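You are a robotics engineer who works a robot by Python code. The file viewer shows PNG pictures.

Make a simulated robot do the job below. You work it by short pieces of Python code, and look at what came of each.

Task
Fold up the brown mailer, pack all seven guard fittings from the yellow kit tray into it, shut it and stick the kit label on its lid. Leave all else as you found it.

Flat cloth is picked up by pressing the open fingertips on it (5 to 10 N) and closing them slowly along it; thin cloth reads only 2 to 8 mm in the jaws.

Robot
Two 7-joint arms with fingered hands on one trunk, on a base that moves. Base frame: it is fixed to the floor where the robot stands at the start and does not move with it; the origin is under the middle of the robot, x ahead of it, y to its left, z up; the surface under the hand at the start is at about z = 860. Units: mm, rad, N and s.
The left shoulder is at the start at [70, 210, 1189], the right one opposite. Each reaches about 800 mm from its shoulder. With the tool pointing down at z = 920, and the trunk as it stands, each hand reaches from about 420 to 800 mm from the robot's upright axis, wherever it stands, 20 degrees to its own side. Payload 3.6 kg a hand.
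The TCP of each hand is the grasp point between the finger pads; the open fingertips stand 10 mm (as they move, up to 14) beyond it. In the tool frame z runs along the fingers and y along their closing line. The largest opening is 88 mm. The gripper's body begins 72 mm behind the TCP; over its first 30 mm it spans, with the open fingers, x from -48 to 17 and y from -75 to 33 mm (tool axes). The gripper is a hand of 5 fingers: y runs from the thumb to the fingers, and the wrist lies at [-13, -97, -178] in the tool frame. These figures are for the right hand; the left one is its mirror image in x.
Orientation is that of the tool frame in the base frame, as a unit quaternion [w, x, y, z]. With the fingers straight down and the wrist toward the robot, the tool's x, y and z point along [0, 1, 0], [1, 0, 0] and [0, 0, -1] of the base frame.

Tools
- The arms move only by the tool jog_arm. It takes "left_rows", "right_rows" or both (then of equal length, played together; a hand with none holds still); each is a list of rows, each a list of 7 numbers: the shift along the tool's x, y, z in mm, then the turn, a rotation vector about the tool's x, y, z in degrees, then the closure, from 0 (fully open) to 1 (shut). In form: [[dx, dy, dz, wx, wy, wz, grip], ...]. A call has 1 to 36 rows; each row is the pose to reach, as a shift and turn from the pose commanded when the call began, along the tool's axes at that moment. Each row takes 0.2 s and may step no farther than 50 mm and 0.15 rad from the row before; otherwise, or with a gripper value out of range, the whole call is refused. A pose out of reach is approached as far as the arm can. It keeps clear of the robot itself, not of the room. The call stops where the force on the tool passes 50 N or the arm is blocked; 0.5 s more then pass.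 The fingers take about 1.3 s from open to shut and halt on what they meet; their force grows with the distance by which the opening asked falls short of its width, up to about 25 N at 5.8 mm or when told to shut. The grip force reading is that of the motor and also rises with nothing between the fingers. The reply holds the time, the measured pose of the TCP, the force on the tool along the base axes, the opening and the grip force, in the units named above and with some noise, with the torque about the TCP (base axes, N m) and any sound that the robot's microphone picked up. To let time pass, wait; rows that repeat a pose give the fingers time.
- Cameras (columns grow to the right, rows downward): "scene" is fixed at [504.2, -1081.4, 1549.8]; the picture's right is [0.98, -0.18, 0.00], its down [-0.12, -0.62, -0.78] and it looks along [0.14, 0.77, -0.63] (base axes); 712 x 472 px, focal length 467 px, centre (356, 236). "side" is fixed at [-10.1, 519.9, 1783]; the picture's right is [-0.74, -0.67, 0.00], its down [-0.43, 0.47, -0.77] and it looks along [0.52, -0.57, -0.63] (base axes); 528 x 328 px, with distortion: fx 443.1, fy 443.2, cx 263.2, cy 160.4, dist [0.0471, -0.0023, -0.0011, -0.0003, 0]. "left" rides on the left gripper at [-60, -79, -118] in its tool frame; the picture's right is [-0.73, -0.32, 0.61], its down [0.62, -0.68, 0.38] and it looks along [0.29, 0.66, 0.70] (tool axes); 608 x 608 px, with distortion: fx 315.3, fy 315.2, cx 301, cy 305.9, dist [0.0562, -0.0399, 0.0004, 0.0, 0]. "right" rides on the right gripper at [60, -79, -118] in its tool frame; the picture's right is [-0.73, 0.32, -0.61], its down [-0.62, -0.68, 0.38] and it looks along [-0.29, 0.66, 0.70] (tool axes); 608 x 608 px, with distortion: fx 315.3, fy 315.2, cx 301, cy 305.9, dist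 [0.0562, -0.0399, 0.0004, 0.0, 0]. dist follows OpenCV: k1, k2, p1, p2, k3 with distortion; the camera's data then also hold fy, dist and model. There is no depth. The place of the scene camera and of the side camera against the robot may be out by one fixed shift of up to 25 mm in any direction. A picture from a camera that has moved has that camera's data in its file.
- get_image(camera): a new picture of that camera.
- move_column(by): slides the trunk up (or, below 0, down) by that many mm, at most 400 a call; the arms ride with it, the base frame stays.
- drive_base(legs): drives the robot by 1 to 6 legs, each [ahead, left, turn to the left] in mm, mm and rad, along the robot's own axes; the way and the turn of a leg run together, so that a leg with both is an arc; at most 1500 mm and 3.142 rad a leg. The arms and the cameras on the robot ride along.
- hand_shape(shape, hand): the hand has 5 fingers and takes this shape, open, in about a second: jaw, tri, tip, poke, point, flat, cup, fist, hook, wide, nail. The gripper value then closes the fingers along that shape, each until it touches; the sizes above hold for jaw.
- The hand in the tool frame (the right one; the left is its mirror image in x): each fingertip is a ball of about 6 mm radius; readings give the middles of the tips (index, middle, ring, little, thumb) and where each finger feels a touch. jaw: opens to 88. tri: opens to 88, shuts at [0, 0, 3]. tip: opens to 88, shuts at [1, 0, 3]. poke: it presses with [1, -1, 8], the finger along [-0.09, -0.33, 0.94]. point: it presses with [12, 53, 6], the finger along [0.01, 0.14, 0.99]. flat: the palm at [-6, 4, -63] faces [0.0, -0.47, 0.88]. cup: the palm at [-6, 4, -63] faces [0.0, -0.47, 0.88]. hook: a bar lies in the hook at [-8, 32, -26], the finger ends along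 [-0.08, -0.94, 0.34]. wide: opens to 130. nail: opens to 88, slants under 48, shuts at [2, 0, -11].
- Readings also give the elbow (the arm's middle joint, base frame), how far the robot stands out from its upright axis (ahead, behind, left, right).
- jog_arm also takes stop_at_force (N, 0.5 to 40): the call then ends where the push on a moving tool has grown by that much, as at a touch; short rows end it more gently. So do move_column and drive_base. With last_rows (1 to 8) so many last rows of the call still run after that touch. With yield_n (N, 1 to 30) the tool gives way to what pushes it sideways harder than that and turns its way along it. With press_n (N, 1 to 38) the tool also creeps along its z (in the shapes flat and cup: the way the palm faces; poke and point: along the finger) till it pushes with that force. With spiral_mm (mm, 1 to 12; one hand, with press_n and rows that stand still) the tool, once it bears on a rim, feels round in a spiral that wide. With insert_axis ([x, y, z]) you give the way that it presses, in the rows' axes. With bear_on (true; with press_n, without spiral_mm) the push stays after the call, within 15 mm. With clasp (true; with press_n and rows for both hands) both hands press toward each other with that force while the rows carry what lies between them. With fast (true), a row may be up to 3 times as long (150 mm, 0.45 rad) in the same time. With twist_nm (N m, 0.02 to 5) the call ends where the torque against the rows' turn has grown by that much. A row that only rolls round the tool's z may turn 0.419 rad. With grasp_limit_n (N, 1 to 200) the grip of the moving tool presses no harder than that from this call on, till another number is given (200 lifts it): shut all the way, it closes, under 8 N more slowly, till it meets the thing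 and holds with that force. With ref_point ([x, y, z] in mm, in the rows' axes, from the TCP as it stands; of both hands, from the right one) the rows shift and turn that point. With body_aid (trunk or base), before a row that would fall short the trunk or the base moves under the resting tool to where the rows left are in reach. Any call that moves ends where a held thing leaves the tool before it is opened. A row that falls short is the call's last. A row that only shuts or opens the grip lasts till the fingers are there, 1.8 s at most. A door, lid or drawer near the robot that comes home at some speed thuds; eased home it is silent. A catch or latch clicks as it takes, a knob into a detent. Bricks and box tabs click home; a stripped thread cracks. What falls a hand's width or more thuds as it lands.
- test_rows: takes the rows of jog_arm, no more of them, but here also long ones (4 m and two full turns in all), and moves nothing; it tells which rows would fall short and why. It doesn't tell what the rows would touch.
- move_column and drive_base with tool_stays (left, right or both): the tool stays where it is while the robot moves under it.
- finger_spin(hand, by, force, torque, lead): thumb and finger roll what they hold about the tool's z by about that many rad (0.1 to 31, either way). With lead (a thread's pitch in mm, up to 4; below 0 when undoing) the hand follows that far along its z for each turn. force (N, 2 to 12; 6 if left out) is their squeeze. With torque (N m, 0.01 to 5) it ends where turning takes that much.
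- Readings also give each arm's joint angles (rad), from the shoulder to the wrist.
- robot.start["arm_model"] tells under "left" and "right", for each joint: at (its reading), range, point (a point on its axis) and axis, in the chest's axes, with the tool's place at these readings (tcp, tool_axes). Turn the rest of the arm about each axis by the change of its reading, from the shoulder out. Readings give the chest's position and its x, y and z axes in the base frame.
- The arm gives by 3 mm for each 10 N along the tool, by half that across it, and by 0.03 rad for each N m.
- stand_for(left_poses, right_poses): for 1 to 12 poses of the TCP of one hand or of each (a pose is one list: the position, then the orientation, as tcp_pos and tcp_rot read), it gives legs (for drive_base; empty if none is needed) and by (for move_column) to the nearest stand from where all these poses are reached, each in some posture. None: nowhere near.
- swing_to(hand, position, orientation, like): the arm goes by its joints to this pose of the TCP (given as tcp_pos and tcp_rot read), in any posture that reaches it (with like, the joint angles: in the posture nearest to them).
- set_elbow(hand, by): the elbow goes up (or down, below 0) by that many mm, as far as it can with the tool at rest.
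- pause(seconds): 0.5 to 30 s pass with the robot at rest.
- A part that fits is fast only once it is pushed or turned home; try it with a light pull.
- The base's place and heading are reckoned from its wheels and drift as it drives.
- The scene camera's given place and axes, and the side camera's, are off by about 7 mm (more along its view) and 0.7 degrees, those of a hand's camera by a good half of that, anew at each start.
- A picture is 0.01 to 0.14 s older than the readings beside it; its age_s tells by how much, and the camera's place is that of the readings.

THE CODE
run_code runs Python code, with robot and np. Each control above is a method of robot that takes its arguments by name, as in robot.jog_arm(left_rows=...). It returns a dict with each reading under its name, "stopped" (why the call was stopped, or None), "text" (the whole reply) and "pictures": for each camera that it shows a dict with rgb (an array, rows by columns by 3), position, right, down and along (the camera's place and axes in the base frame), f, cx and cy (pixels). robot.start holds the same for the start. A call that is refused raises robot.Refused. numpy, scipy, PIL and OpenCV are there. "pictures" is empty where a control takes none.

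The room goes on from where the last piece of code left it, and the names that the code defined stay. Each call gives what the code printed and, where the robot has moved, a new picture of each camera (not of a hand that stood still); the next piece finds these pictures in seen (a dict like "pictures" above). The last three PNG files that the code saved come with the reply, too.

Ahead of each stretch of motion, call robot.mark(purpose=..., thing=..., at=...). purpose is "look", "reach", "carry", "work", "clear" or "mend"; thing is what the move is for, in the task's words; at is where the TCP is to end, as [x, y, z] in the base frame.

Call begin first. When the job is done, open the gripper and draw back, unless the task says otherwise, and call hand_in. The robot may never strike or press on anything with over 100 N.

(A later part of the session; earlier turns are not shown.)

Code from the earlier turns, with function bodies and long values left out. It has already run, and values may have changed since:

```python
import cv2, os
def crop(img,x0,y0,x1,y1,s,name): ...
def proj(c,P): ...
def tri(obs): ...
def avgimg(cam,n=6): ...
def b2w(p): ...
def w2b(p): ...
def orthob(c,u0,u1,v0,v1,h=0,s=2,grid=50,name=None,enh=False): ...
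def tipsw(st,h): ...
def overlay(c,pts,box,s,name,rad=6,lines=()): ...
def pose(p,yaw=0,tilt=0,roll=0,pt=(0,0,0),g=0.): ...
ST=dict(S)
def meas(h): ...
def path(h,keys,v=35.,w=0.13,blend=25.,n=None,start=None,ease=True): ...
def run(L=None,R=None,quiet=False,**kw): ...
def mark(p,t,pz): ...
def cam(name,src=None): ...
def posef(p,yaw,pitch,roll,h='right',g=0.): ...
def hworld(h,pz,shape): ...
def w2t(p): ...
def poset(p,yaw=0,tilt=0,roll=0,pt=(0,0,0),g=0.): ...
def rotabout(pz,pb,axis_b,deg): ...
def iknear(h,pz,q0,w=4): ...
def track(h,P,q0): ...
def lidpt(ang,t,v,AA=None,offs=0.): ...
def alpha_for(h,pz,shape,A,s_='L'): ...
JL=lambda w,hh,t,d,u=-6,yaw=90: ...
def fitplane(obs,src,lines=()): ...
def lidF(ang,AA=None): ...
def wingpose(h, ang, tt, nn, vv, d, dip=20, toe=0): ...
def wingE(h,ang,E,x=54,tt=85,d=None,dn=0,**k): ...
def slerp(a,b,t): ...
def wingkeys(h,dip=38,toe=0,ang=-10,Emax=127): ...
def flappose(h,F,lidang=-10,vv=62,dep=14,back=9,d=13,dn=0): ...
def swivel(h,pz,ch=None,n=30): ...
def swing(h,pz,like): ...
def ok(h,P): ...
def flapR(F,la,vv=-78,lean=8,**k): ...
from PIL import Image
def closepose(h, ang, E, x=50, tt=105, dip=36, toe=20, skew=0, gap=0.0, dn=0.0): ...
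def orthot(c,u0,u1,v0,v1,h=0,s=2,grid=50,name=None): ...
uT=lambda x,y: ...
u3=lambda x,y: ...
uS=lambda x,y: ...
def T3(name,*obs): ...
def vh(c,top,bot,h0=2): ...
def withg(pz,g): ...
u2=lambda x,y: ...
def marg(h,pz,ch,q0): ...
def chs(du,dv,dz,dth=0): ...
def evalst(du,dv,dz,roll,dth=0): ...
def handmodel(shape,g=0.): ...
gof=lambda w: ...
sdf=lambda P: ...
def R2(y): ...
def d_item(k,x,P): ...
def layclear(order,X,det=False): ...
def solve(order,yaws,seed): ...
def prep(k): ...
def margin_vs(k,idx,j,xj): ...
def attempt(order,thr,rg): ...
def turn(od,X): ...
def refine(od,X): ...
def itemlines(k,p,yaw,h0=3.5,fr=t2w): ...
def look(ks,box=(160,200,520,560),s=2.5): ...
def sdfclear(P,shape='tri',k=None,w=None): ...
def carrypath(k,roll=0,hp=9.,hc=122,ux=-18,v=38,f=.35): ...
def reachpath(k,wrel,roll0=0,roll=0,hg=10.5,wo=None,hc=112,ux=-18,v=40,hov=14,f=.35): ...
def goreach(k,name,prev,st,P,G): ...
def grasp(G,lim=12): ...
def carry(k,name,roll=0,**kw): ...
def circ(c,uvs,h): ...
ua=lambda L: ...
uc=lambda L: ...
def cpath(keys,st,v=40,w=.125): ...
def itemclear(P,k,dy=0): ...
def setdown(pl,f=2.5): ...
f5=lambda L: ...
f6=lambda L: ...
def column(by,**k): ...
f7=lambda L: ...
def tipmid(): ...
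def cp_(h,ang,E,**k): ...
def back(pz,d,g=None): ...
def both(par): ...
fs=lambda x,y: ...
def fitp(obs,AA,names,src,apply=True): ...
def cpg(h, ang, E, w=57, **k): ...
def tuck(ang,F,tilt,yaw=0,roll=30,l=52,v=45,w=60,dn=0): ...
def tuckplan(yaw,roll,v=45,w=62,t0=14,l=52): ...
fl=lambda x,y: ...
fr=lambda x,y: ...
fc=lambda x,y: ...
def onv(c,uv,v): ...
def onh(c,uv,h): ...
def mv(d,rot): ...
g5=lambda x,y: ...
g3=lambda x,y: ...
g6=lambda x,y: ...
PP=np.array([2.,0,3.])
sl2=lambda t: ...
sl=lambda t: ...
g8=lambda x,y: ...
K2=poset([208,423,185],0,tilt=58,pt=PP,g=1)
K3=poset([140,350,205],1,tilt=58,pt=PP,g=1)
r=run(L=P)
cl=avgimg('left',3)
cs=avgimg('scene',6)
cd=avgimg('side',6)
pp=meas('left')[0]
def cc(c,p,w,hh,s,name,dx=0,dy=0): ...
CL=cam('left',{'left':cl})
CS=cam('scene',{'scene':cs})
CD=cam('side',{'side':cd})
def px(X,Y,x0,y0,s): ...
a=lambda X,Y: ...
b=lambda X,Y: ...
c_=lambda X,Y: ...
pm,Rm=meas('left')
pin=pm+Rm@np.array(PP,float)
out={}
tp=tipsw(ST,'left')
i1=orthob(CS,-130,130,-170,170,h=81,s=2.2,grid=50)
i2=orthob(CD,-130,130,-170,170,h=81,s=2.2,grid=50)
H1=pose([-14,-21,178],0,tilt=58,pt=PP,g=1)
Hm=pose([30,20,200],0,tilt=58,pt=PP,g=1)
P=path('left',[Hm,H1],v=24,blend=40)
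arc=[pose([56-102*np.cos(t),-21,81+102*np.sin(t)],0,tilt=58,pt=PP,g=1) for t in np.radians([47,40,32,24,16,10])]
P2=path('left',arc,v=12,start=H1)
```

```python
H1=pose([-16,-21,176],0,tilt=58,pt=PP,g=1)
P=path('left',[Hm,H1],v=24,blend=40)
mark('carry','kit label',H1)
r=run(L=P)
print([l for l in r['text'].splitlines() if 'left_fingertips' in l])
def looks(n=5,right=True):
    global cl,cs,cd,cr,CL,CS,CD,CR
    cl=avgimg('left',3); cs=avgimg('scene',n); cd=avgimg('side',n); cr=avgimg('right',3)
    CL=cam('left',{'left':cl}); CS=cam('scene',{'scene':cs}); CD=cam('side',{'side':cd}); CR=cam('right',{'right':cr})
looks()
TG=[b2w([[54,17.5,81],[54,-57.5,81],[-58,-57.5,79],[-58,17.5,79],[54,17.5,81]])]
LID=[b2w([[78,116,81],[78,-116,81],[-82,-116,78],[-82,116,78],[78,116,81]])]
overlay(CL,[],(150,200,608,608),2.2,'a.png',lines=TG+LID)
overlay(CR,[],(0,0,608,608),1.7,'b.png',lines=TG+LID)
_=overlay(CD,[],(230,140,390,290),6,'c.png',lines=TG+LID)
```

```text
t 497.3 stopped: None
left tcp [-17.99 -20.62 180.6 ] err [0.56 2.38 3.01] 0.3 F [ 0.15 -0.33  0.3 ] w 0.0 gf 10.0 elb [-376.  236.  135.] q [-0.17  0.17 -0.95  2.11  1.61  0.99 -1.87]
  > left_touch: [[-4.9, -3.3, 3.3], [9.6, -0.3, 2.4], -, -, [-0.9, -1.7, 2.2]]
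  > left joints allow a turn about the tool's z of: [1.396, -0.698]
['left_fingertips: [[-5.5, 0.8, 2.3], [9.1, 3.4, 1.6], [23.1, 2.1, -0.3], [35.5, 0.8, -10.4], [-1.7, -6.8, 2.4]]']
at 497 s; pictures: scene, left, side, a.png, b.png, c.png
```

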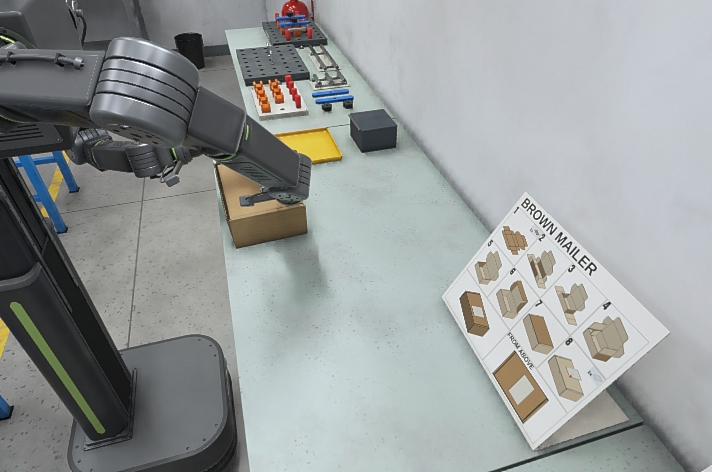

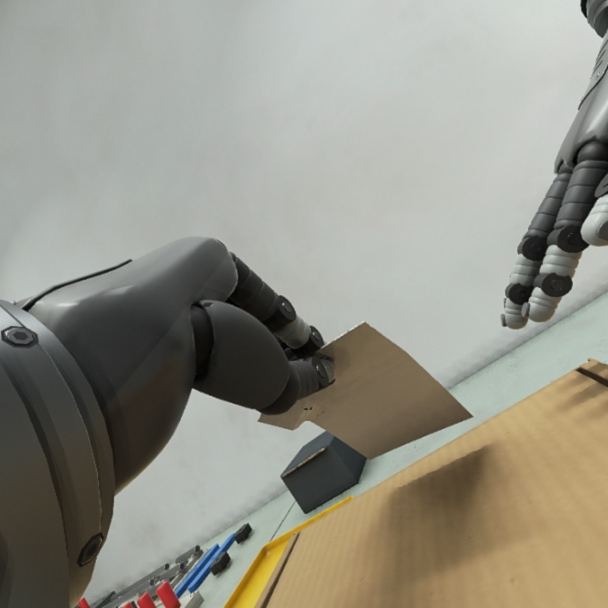

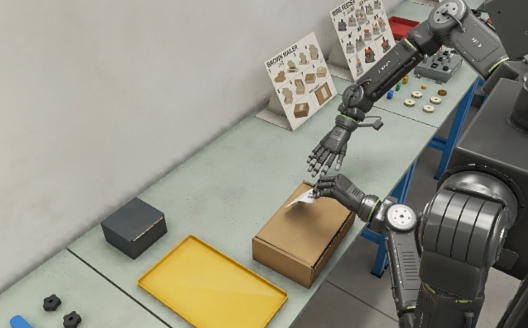

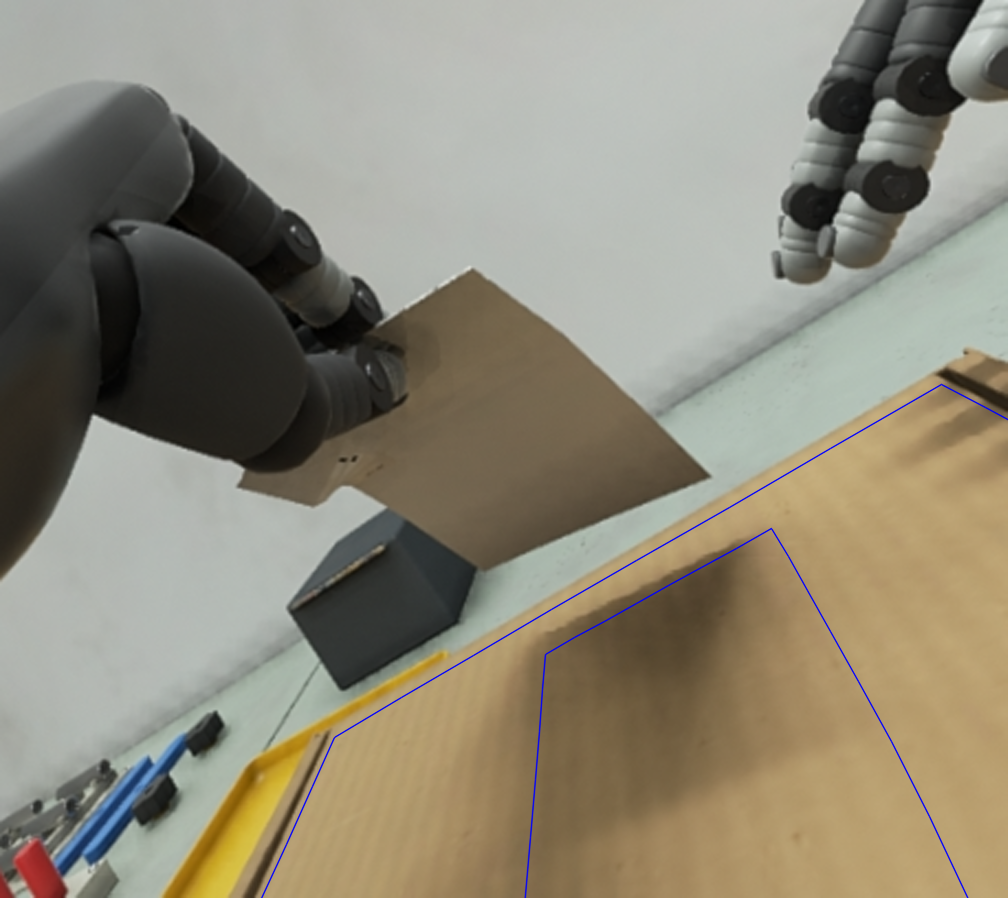

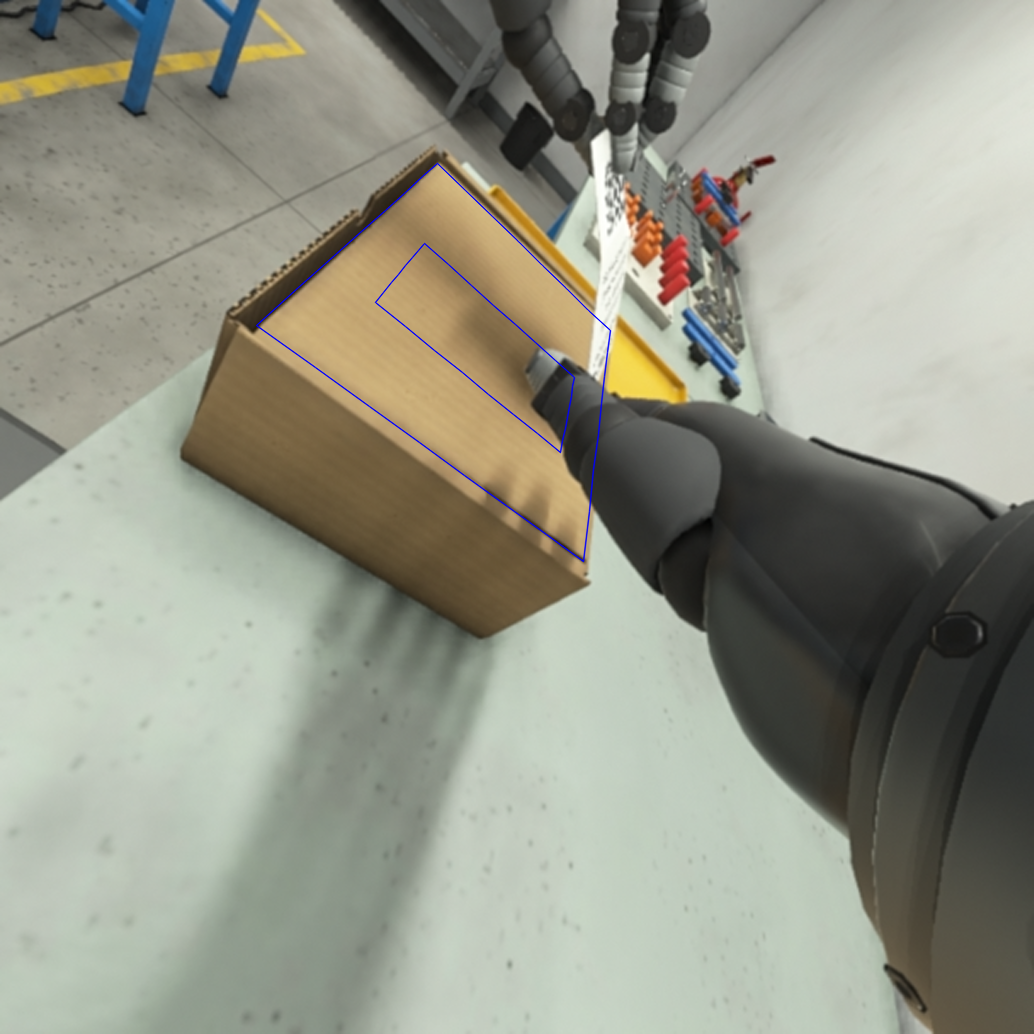

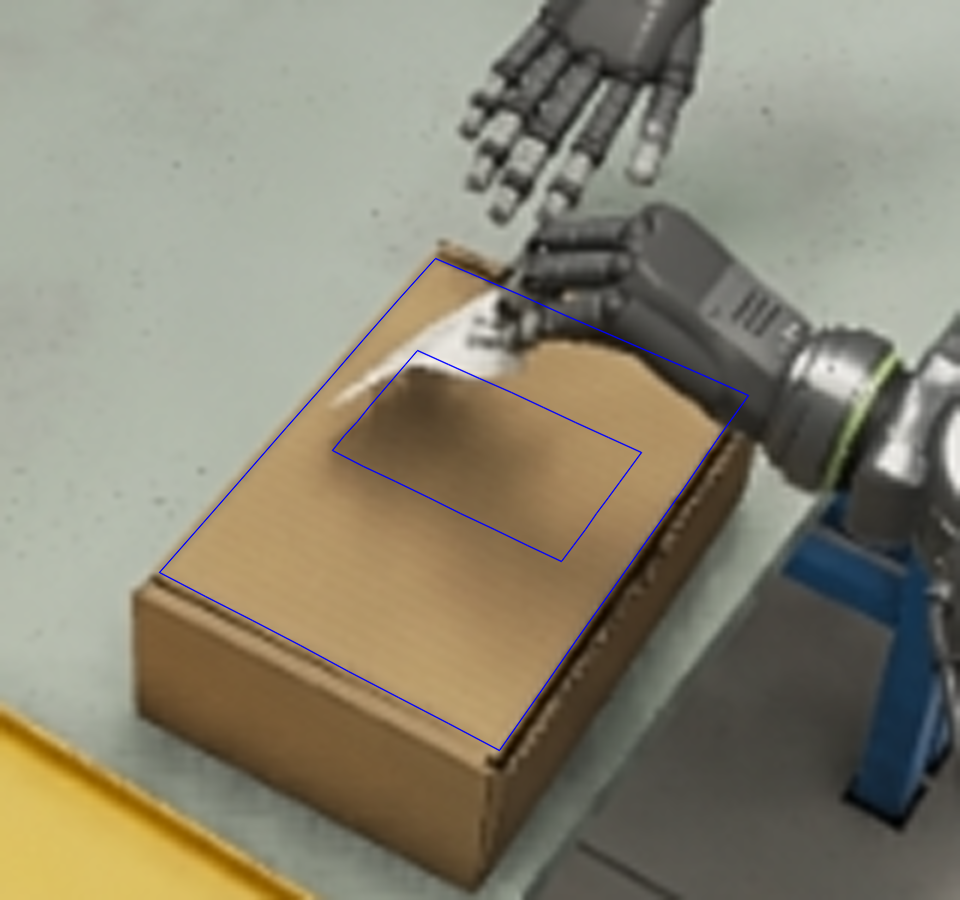

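```python
def arcp(t,tw=0,R_=102.,u0=54.,tilt=58):
    t=np.radians(t); p=[u0-R_*np.cos(t)-0.5,-22,81+R_*np.sin(t)-2.5]
    return rotabout(pose(p,0,tilt=tilt,pt=PP,g=1),p,[0.68,0,-0.73],tw)
keys=[arcp(47,-6),arcp(42,-5),arcp(35,-3),arcp(27,-1)]
P=path('left',keys,v=8,blend=10)
print(len(P),ok('left',P))
mark('carry','kit label',keys[-1])
r=run(L=P)
looks()
overlay(CL,[],(150,200,608,608),2.2,'a.png',lines=TG+LID)
overlay(CR,[],(180,30,460,330),3.4,'b.png',lines=TG+LID)
_=overlay(CD,[],(230,140,390,290),6,'c.png',lines=TG+LID)
```

```text
9 True
t 499.6 stopped: None
left tcp [-37.49 -23.24 127.9 ] err [2.41 0.77 1.48] 0.2 F [ 0.49  0.53 -0.2 ] w 0.0 gf 9.9 elb [-384.  244.  136.] q [-0.19  0.2  -1.    1.96  1.47  1.06 -1.63]
  > left_touch: [[-4.7, -2.0, 2.9], [10.0, -1.1, 2.0], -, -, [-1.2, -1.9, 1.4]]
  > left joints allow a turn about the tool's z of: [1.571, -0.698]
at 500 s; pictures: scene, left, side, a.png, b.png, c.png
```

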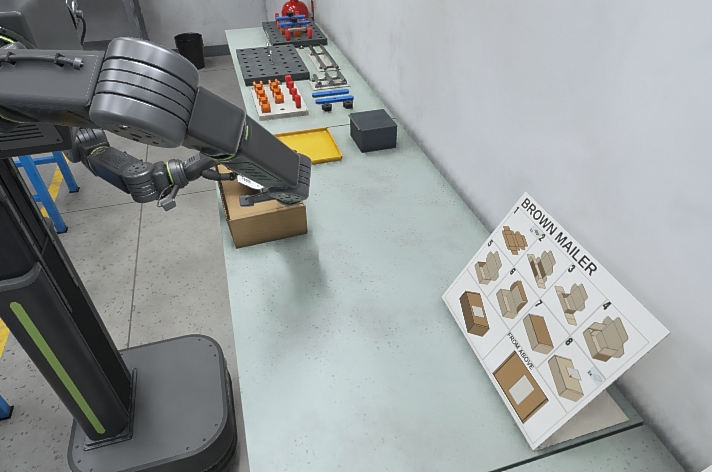

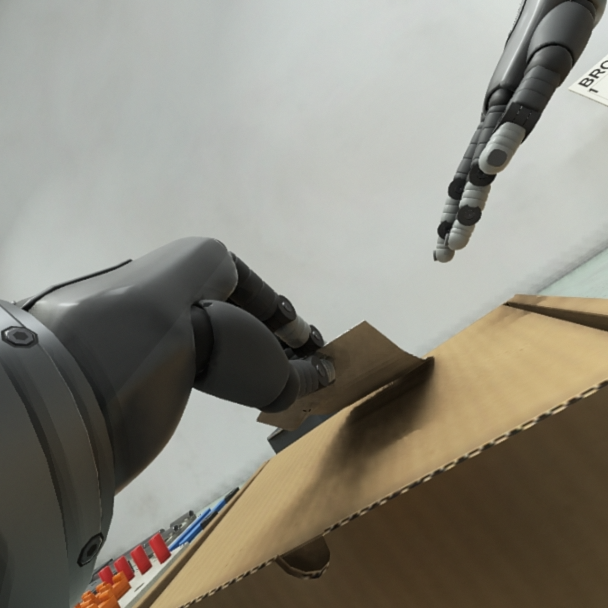

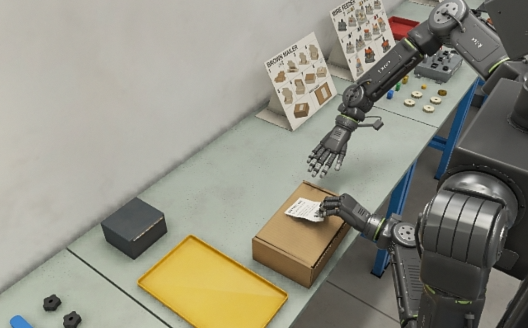

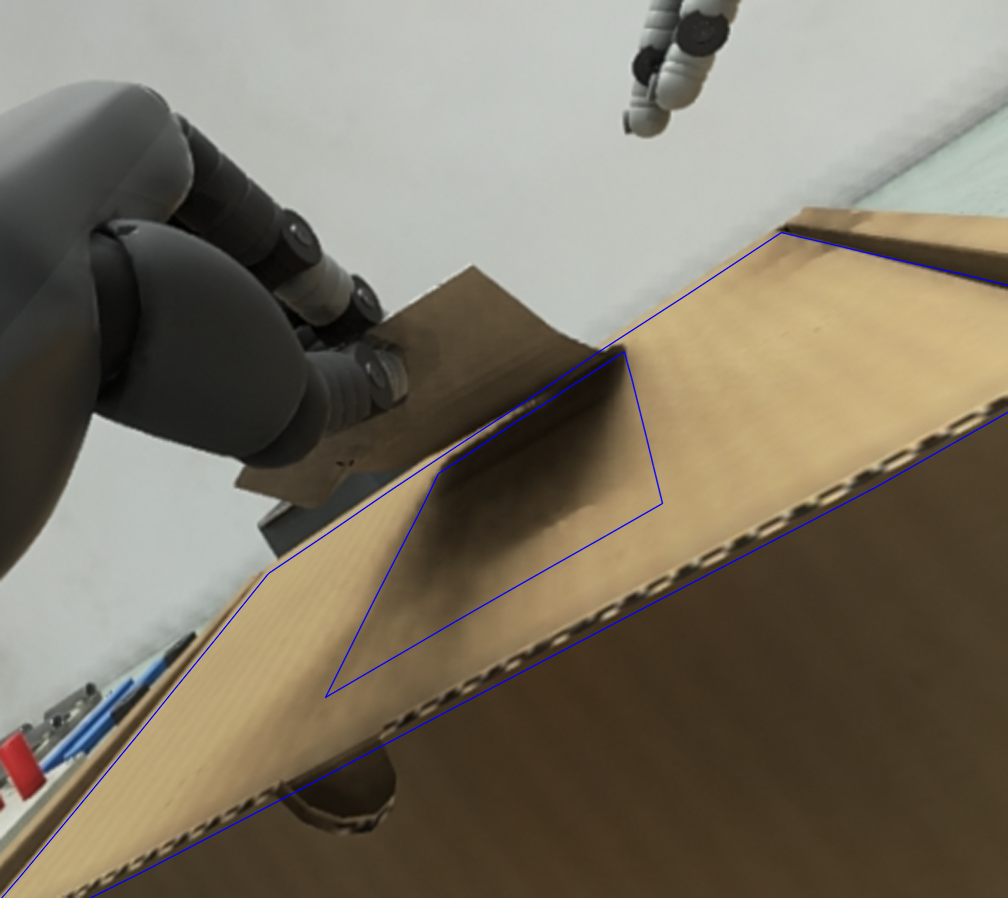

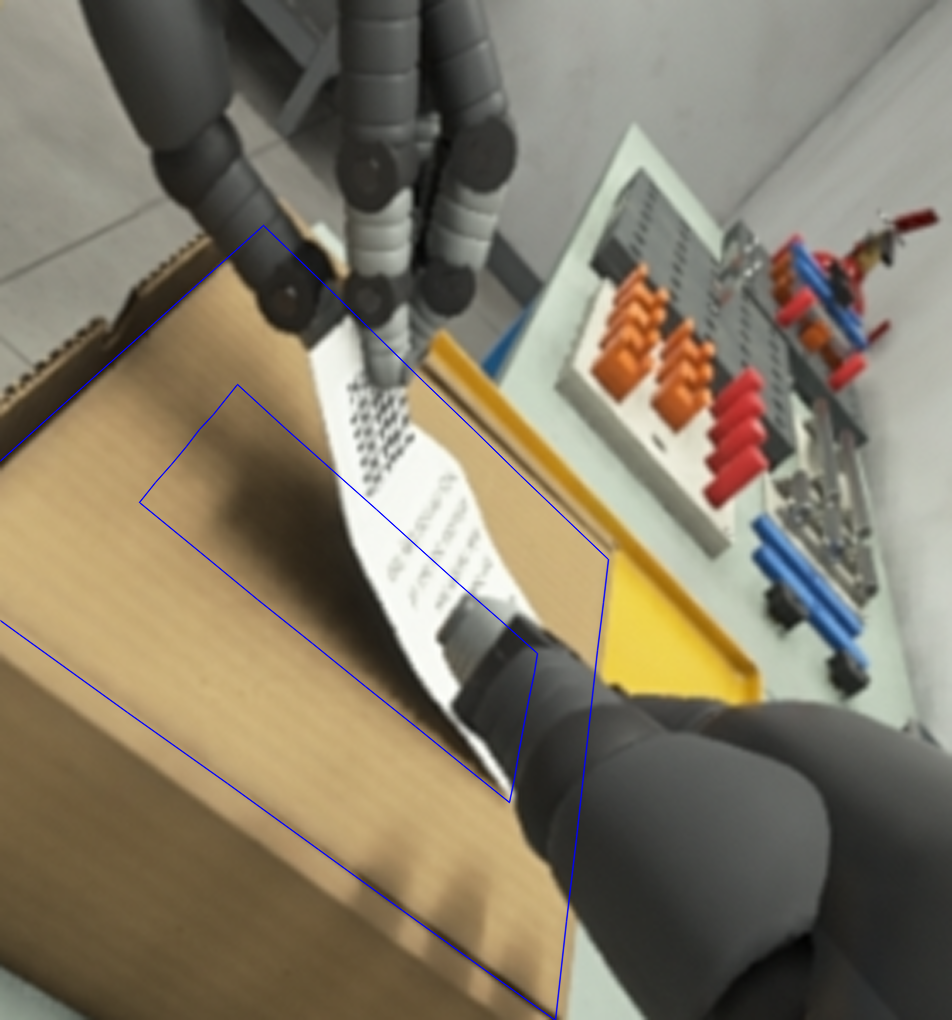

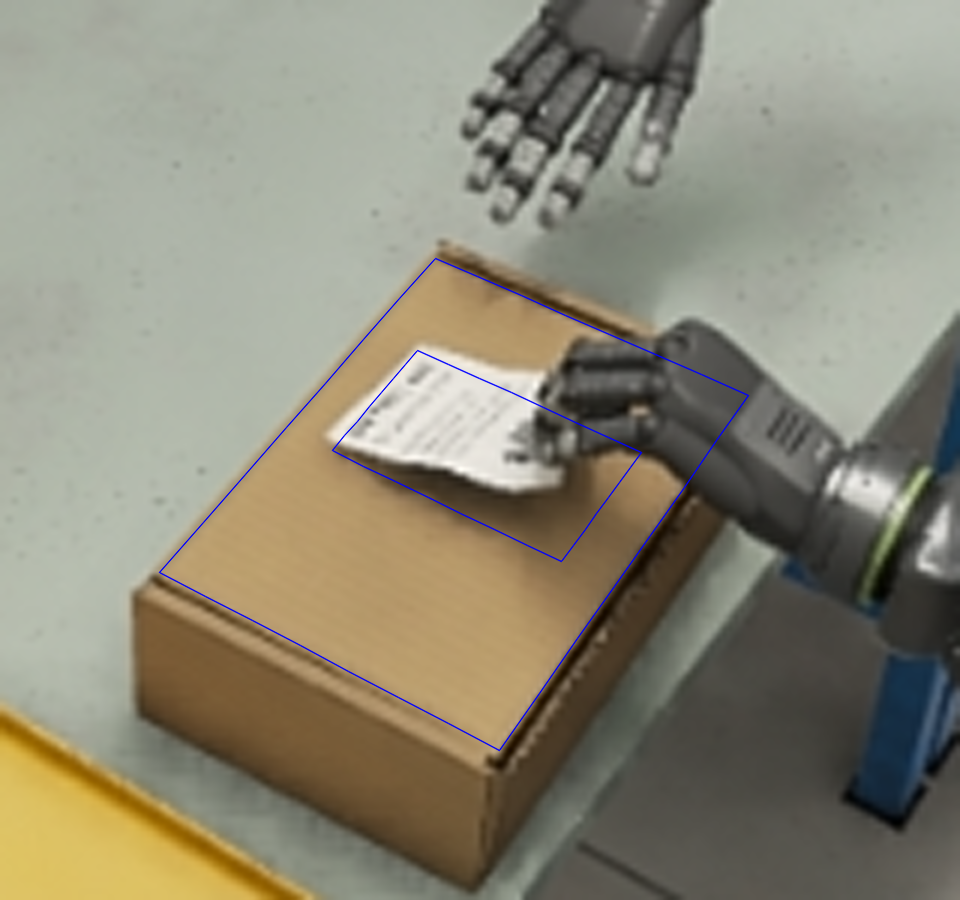

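```python
L1=pose([-43,-22,112],0,tilt=57,pt=PP,g=1); L2=pose([-45.5,-22,102.5],0,tilt=55,pt=PP,g=1)
PL=path('left',[L1,L2],v=6,blend=10)
RF=lambda u,v,h:posef([u,v,h],87,14,-5,'right')
R1=RF(31,-14,99)
PR=path('right',[RF(35,-40,116),R1],v=16,blend=25)
print(len(PL),len(PR),ok('left',PL),ok('right',PR+path('right',[RF(31,-14,85),RF(31,14,85),RF(31,-45,85),RF(-30,-45,83),RF(-30,14,83)],start=R1)))
ft=np.array(ST['right_fingertips']); print(w2b(ft@R1[1].T+R1[0]).round(1))
hl=hworld('left',L2,'jaw'); hr=hworld('right',RF(31,-14,87),'flat')
print({k:round(float((v[0][:,2]-v[1]).min()),1) for k,v in hl.items()}); print({k:round(float((v[0][:,2]-v[1]).min()),1) for k,v in hr.items()})
print(min((np.linalg.norm(a[0][:,None]-b[0][None],axis=2)-a[1][:,None]-b[1][None]).min() for a in hl.values() for b in hr.values()))
```

```text
5 8 True True
[[ 12.3 -21.7 100.1]
 [ 31.4 -12.9  98.7]
 [ 49.3 -22.   99.7]
 [ 67.2 -45.2 104.3]
 [-12.7 -56.  116.3]]
{'index': 98.7, 'middle': 99.3, 'ring': 101.0, 'little': 108.5, 'thumb': 95.5, 'palm': 115.7, 'flange': 89.2, 'wrist': 76.9, 'cam': 82.5}
{'index': 85.6, 'middle': 81.6, 'ring': 82.2, 'little': 85.0, 'thumb': 95.4, 'palm': 94.4, 'flange': 120.3, 'wrist': 139.6, 'cam': 133.6}
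24.494084960911394
at 500 s; pictures: scene, side
```

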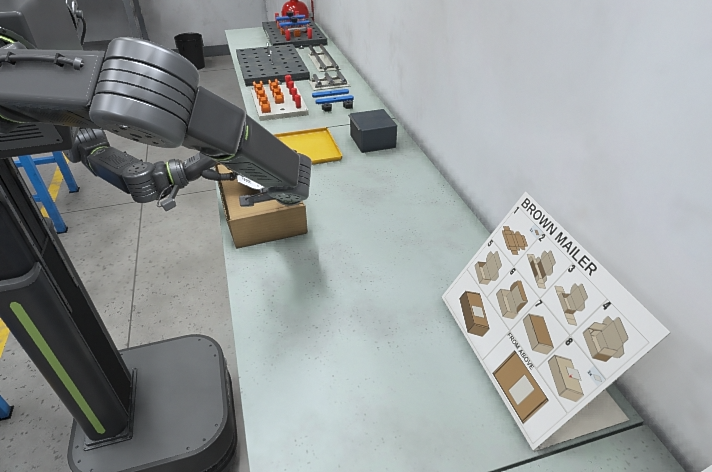

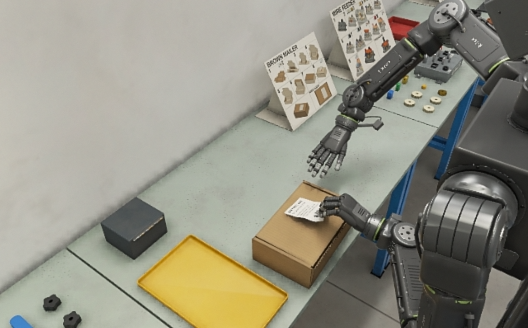

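```python
R1=RF(31,-14,96)
PR=path('right',[RF(35,-40,116),R1],v=16,blend=25)
mark('carry','kit label',L2)
r=run(L=PL,R=PR)
looks()
overlay(CL,[],(150,150,608,558),2.2,'a.png',lines=TG+LID)
overlay(CR,[],(150,30,470,360),3,'b.png',lines=TG+LID)
_=overlay(CD,[],(230,140,390,290),6,'c.png',lines=TG+LID)
```

```text
t 501.6 stopped: None
left tcp [-46.76 -21.09 104.5 ] err [1.2  2.91 0.28] 0.5 F [ 0.77 -0.84 -0.7 ] w 0.0 gf 9.3 elb [-391.  246.  133.] q [-0.21  0.21 -1.    1.93  1.49  1.06 -1.62]
right tcp [ 13.57 -96.26  63.3 ] err [ 0.46 -1.33  3.29] 0.4 F [-0.79  0.74 -0.6 ] w 0.0 gf 0.1 elb [-116. -402.  404.] q [ 1.51  0.68 -2.24  1.64 -0.26  0.44  1.44]
  > left_touch: [[-5.8, -2.0, 3.7], [10.2, -0.5, 1.4], [20.9, -1.8, -0.7], -, [-1.2, -2.3, 2.0]]
  > left joints allow a turn about the tool's z of: [1.571, -0.873]
  > right joints allow a turn about the tool's z of: [3.665, -4.887]
at 502 s; pictures: scene, right, left, side, a.png, b.png, c.png
```

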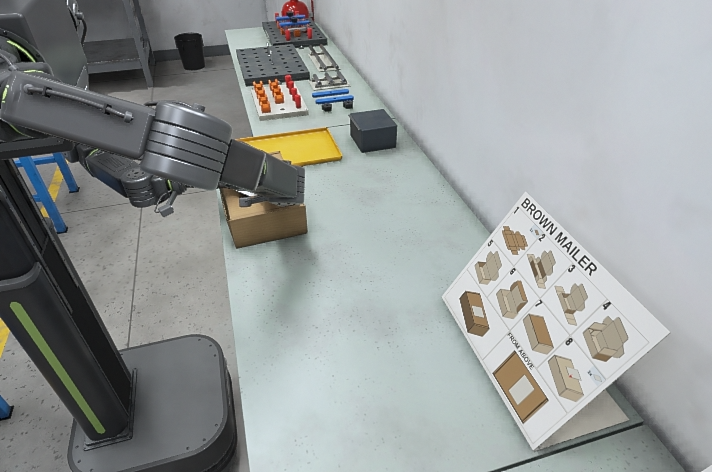

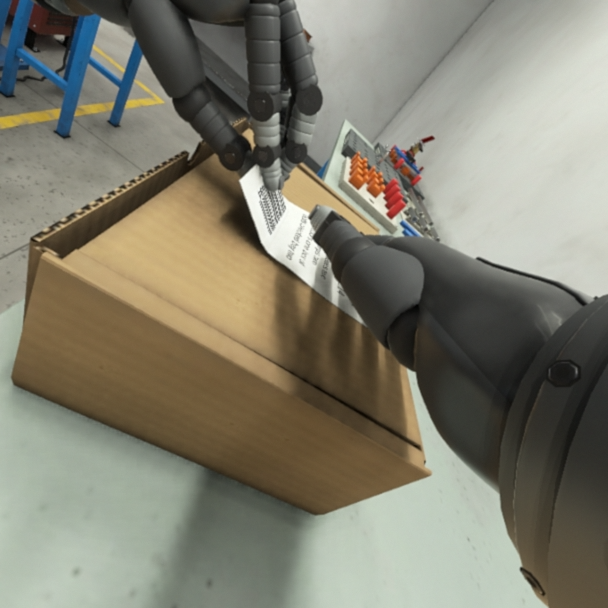

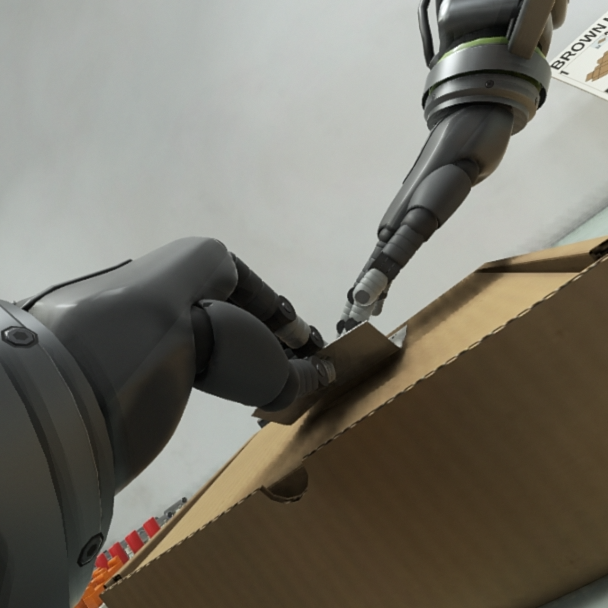

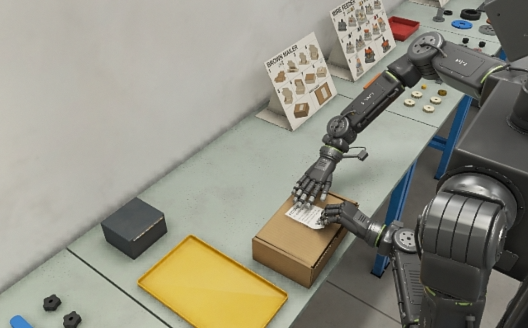

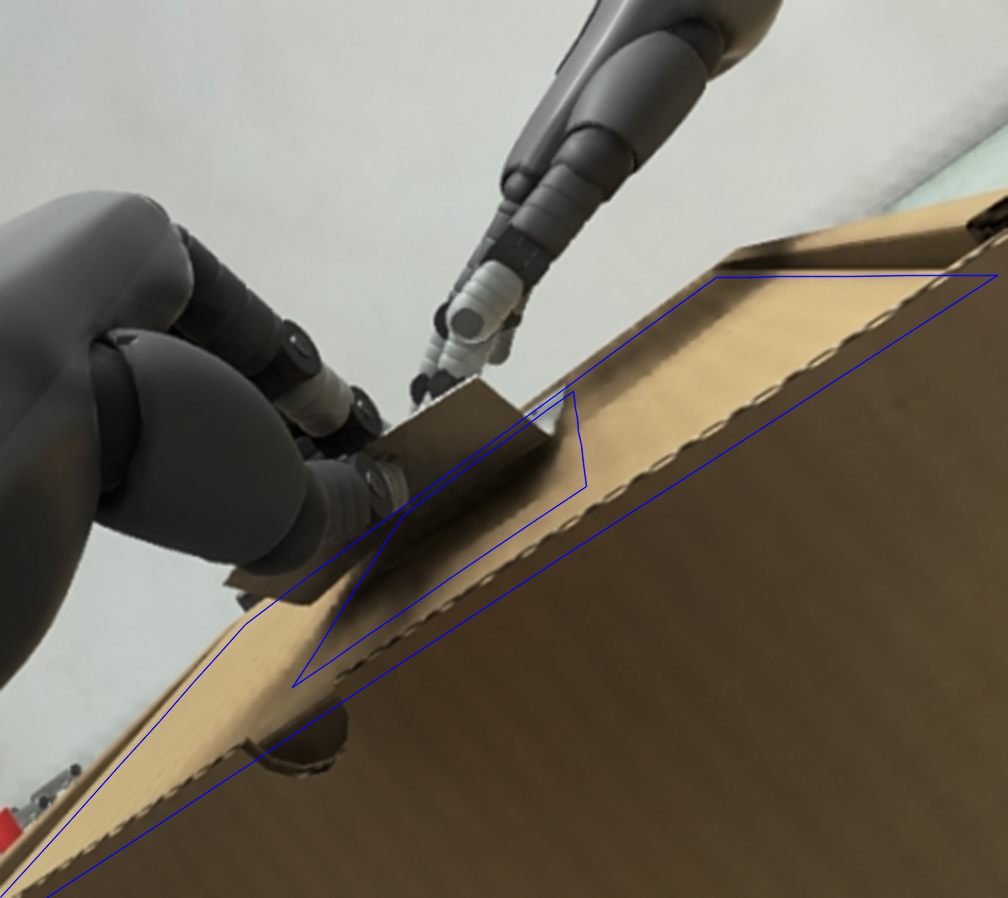

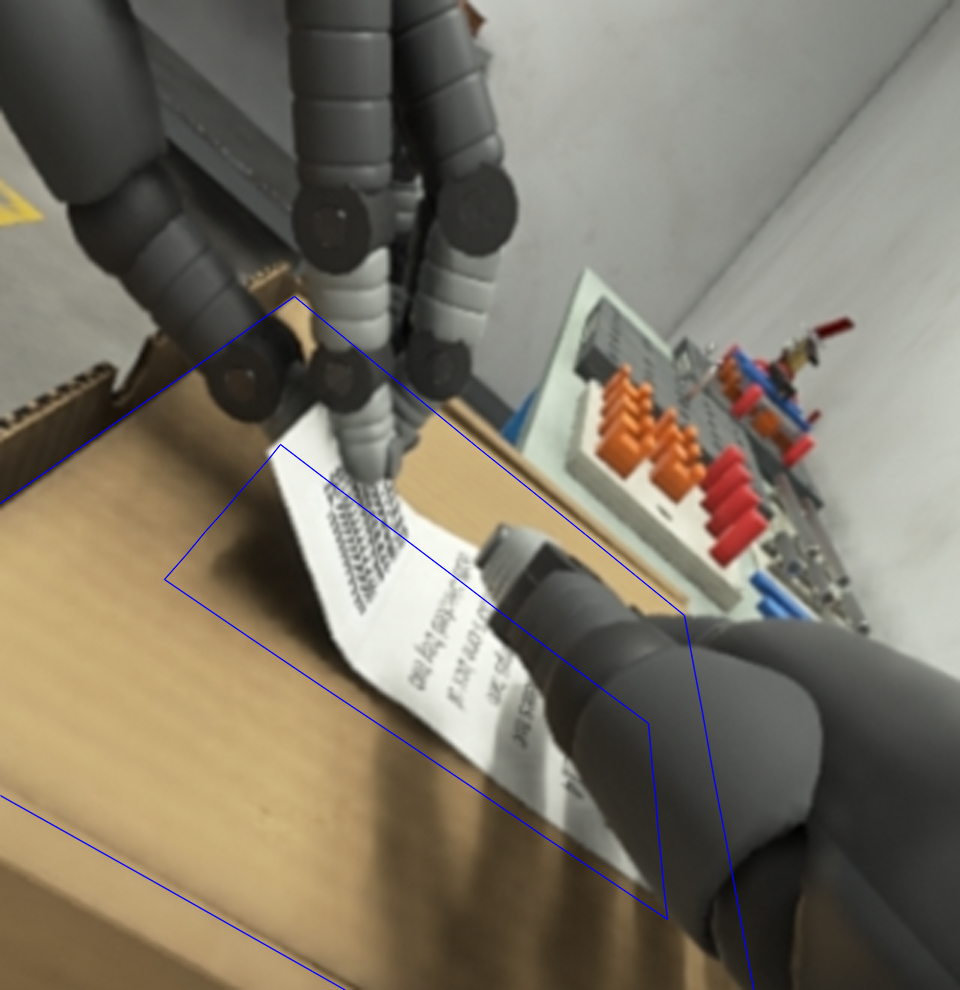

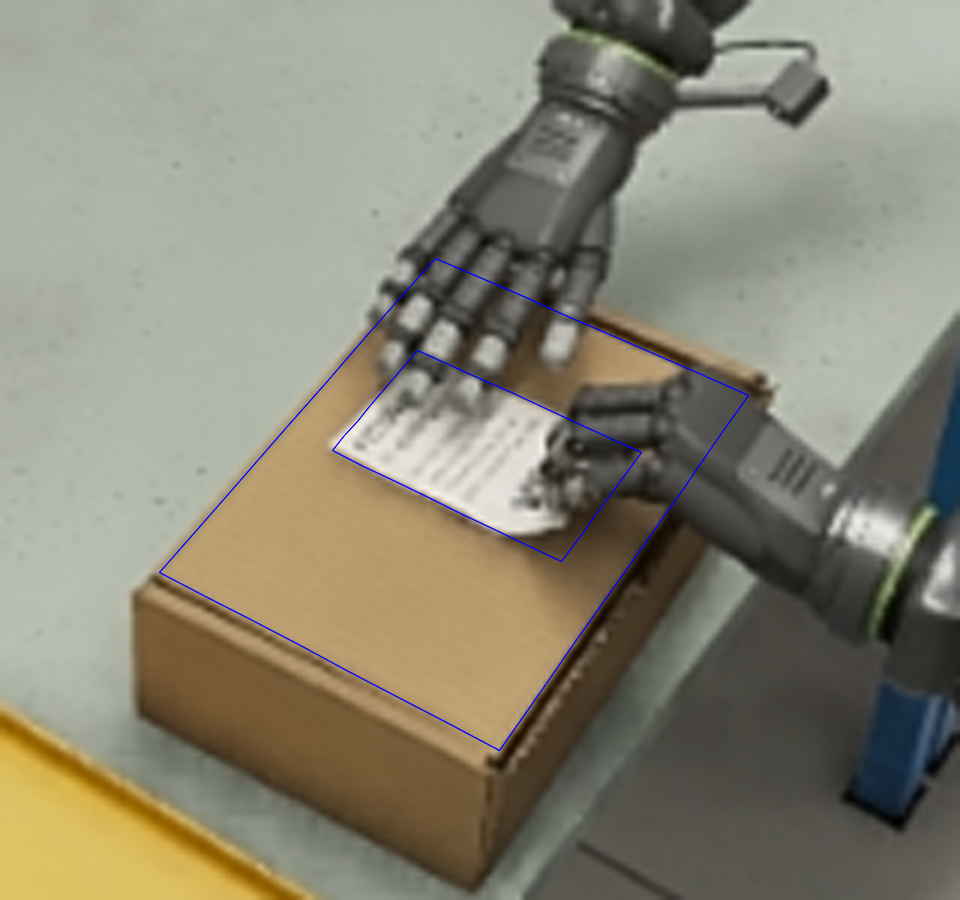

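```python
R2=RF(31,-14,78)
PR=path('right',[R2],v=2.5,ease=False)
mark('work','kit label',RF(31,-14,84))
r=run(R=PR,stop_at_force=4)
ft=np.array(ST['right_fingertips']); pm,Rm=meas('right'); print(w2b(ft@Rm.T+pm).round(1))
looks()
overlay(CL,[],(150,150,608,558),2.2,'a.png',lines=TG+LID)
overlay(CR,[],(150,30,470,360),3,'b.png',lines=TG+LID)
_=overlay(CD,[],(230,140,390,290),6,'c.png',lines=TG+LID)
```

```text
t 503.8 stopped: None
right tcp [ 15.33 -96.05  46.5 ] err [ 2.22 -1.11  4.49] 0.8 F [0.74 0.18 3.2 ] w 0.0 gf 0.0 elb [-120. -401.  389.] q [ 1.45  0.67 -2.21  1.6  -0.26  0.45  1.4 ]
  > left_touch: [[-5.0, -2.4, 2.8], [8.8, -1.7, 2.1], [21.2, -2.8, -0.9], -, [-0.3, -1.9, 1.7]]
  > right_touch: [[10.7, 78.2, -13.9], [-8.7, 89.3, -13.0], [-28.0, 81.6, -16.5], -, -]
  > right joints allow a turn about the tool's z of: [3.665, -4.712]
[[ 13.7 -23.7  85.3]
 [ 32.9 -14.   84.4]
 [ 50.5 -22.9  85. ]
 [ 69.1 -46.8  88.7]
 [-10.9 -57.6 100. ]]
at 504 s; pictures: scene, right, side, a.png, b.png, c.png
```

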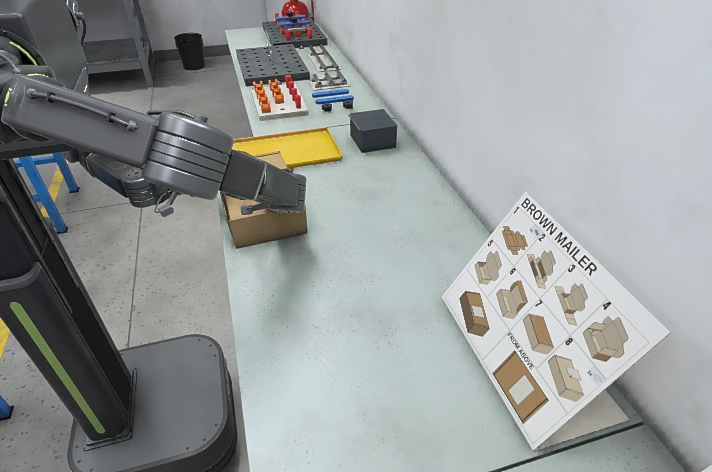

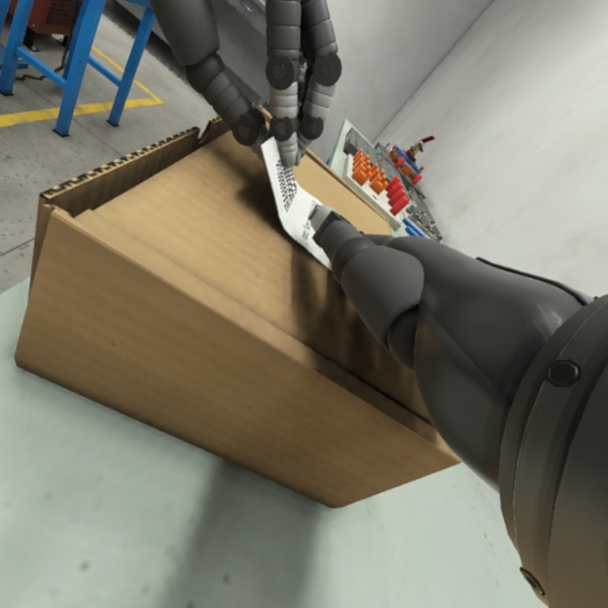

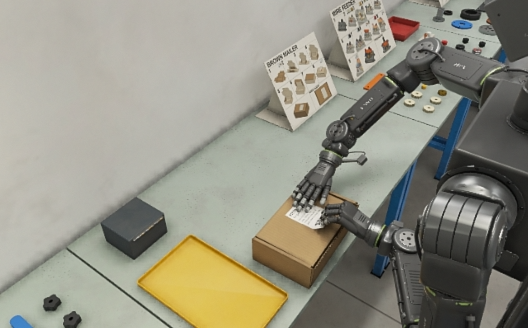

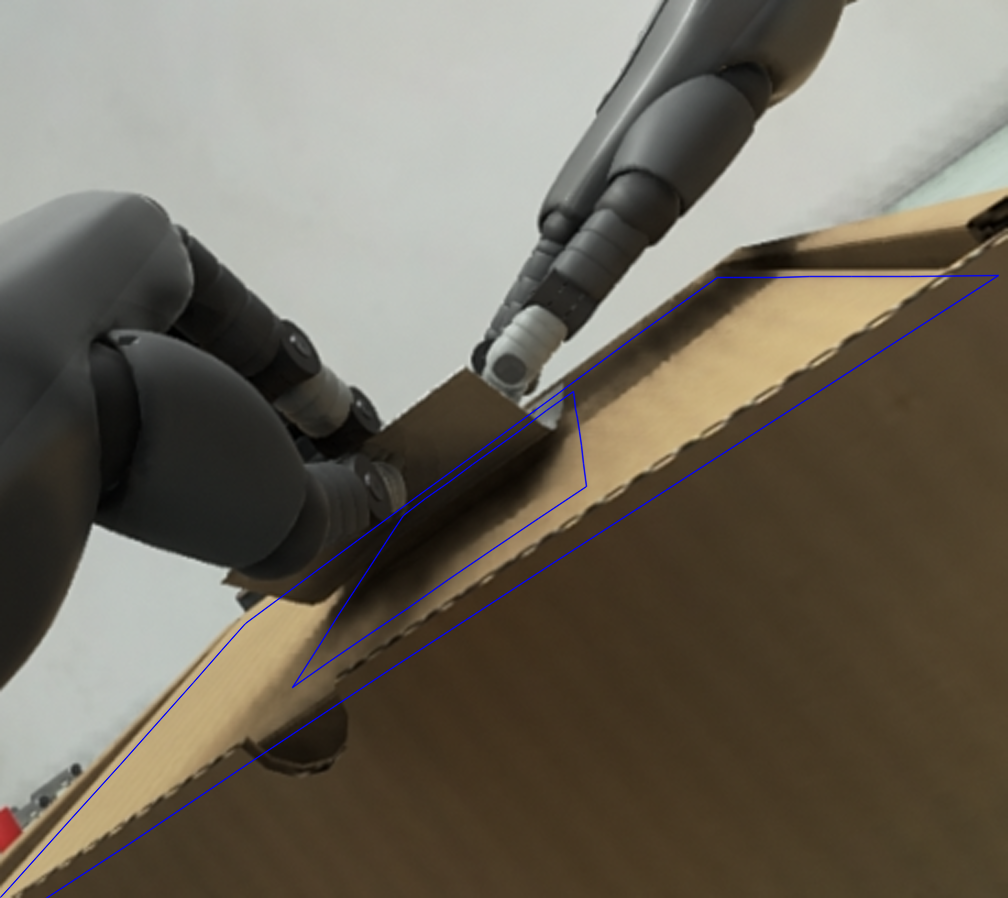

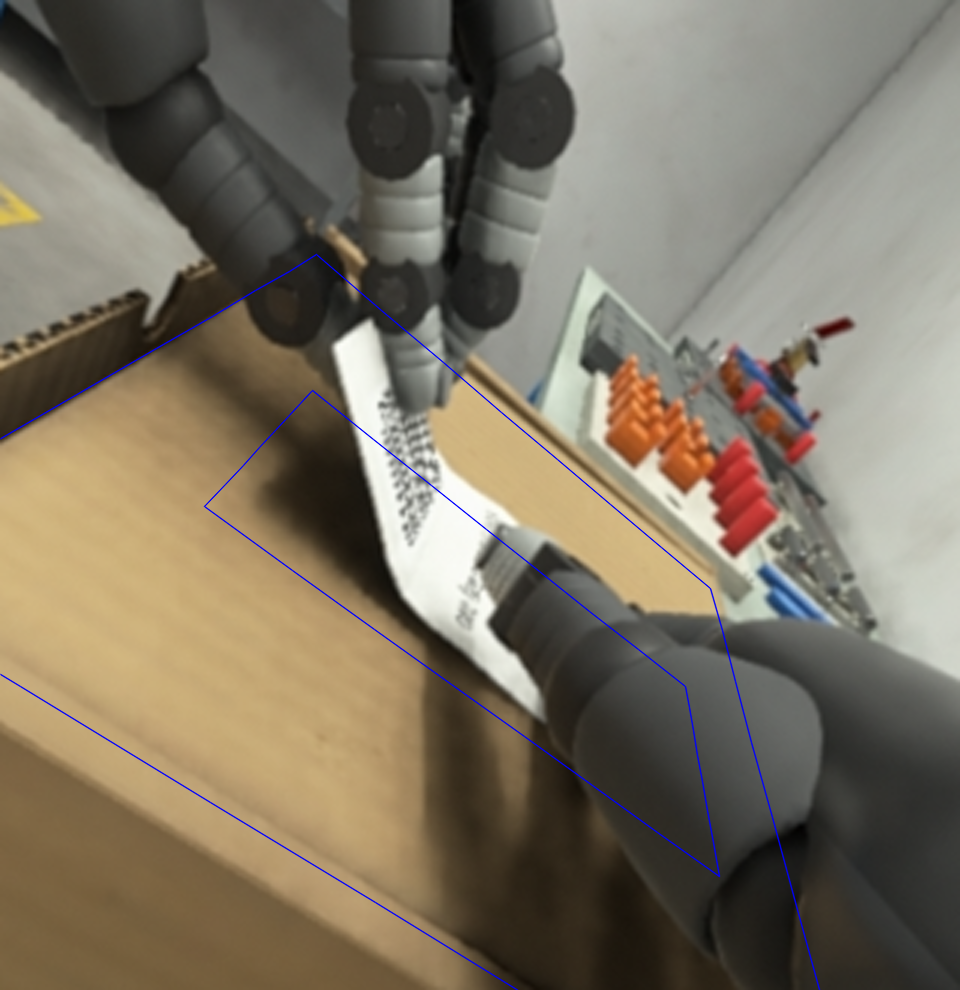

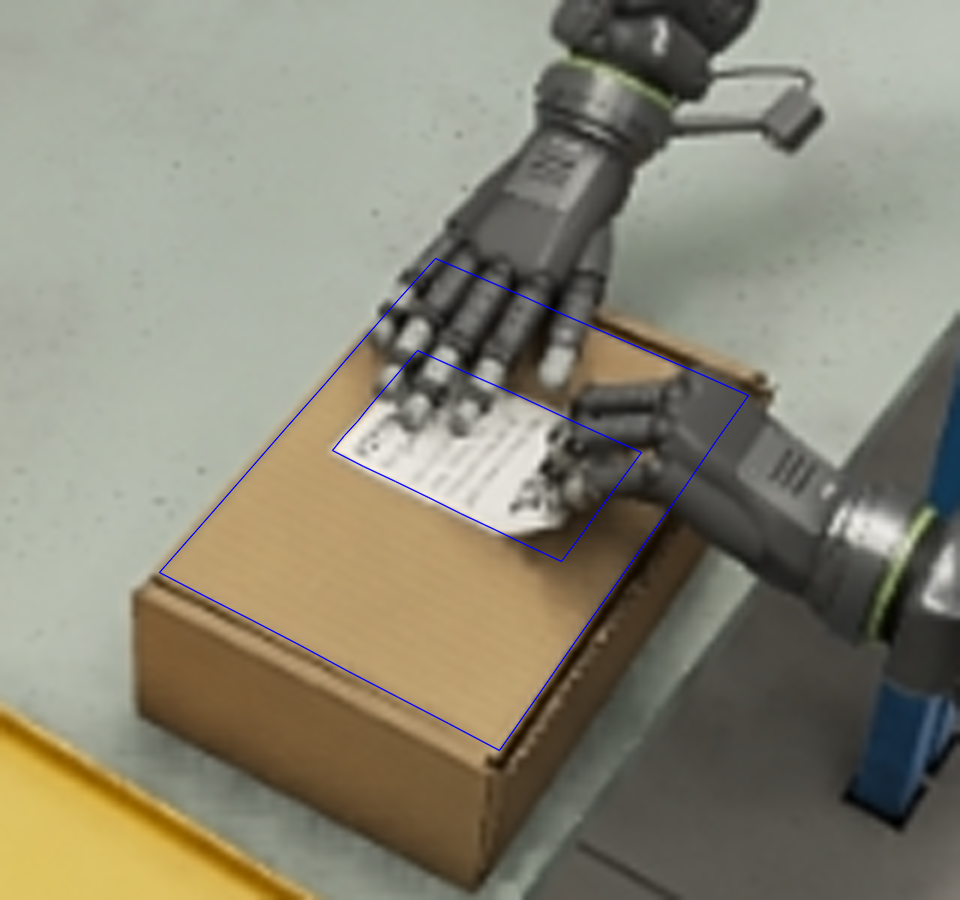

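```python
A1=pose([-48,-22,107],0,tilt=55,pt=PP,g=gof(18))
A2=pose([-82,-21,110],0,tilt=55,pt=PP,g=gof(22))
A3=pose([-80,20,128],-4,tilt=48,pt=PP,g=gof(22))
A4=pose([-12,98,118],-15,tilt=27,pt=PP,g=gof(8))
A5=pose([-5,100,98],-15,tilt=25,pt=PP,g=gof(8))
P1=path('left',[A1],v=2.0,ease=False)
P2=path('left',[A2,A3,A4,A5],v=20,blend=18,start=A1)
print(len(P1),len(P2),ok('left',P1+P2))
Q=track('left',P1+P2,np.array(ST['left_joint angles'])); print(np.round(Q[-1],2))
hl=hworld('left',A5,'jaw'); print({k:(v[0][np.argmin(v[0][:,2]-v[1])].round(),round(float((v[0][:,2]-v[1]).min()),1)) for k,v in hl.items()})
for uv in ((31,14),(-30,14)):
    hr=hworld('right',RF(*uv,85),'flat')
    print(min((np.linalg.norm(a[0][:,None]-b[0][None],axis=2)-a[1][:,None]-b[1][None]).min() for a in hl.values() for b in hr.values()))
hr=hworld('right',RF(31,-14,85),'flat')
print([round(float(min((np.linalg.norm(a[0][:,None]-b[0][None],axis=2)-a[1][:,None]-b[1][None]).min() for a in hworld('left',p,'jaw').values() for b in hr.values()))) for p in P1+P2])
```

```text
3 11 True
[-0.02  0.75 -0.75  2.34  2.82  1.   -2.16]
{'index': (array([ -1.,  92., 101.]), 95.0), 'middle': (array([  4., 105., 101.]), 95.0), 'ring': (array([  6., 119., 104.]), 97.7), 'little': (array([  1., 133., 118.]), 111.3), 'thumb': (array([-12., 100.,  97.]), 90.6), 'palm': (array([-15.,  95., 159.]), 147.1), 'flange': (array([-113.,  140.,  166.]), 150.9), 'wrist': (array([-137.,  147.,  208.]), 166.3), 'cam': (array([-149.,   71.,  178.]), 154.7)}
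70.76320507456448
71.0548544274796
[25, 25, 26, 35, 51, 65, 77, 83, 81, 83, 88, 96, 99, 96]
at 504 s; pictures: scene, side
```

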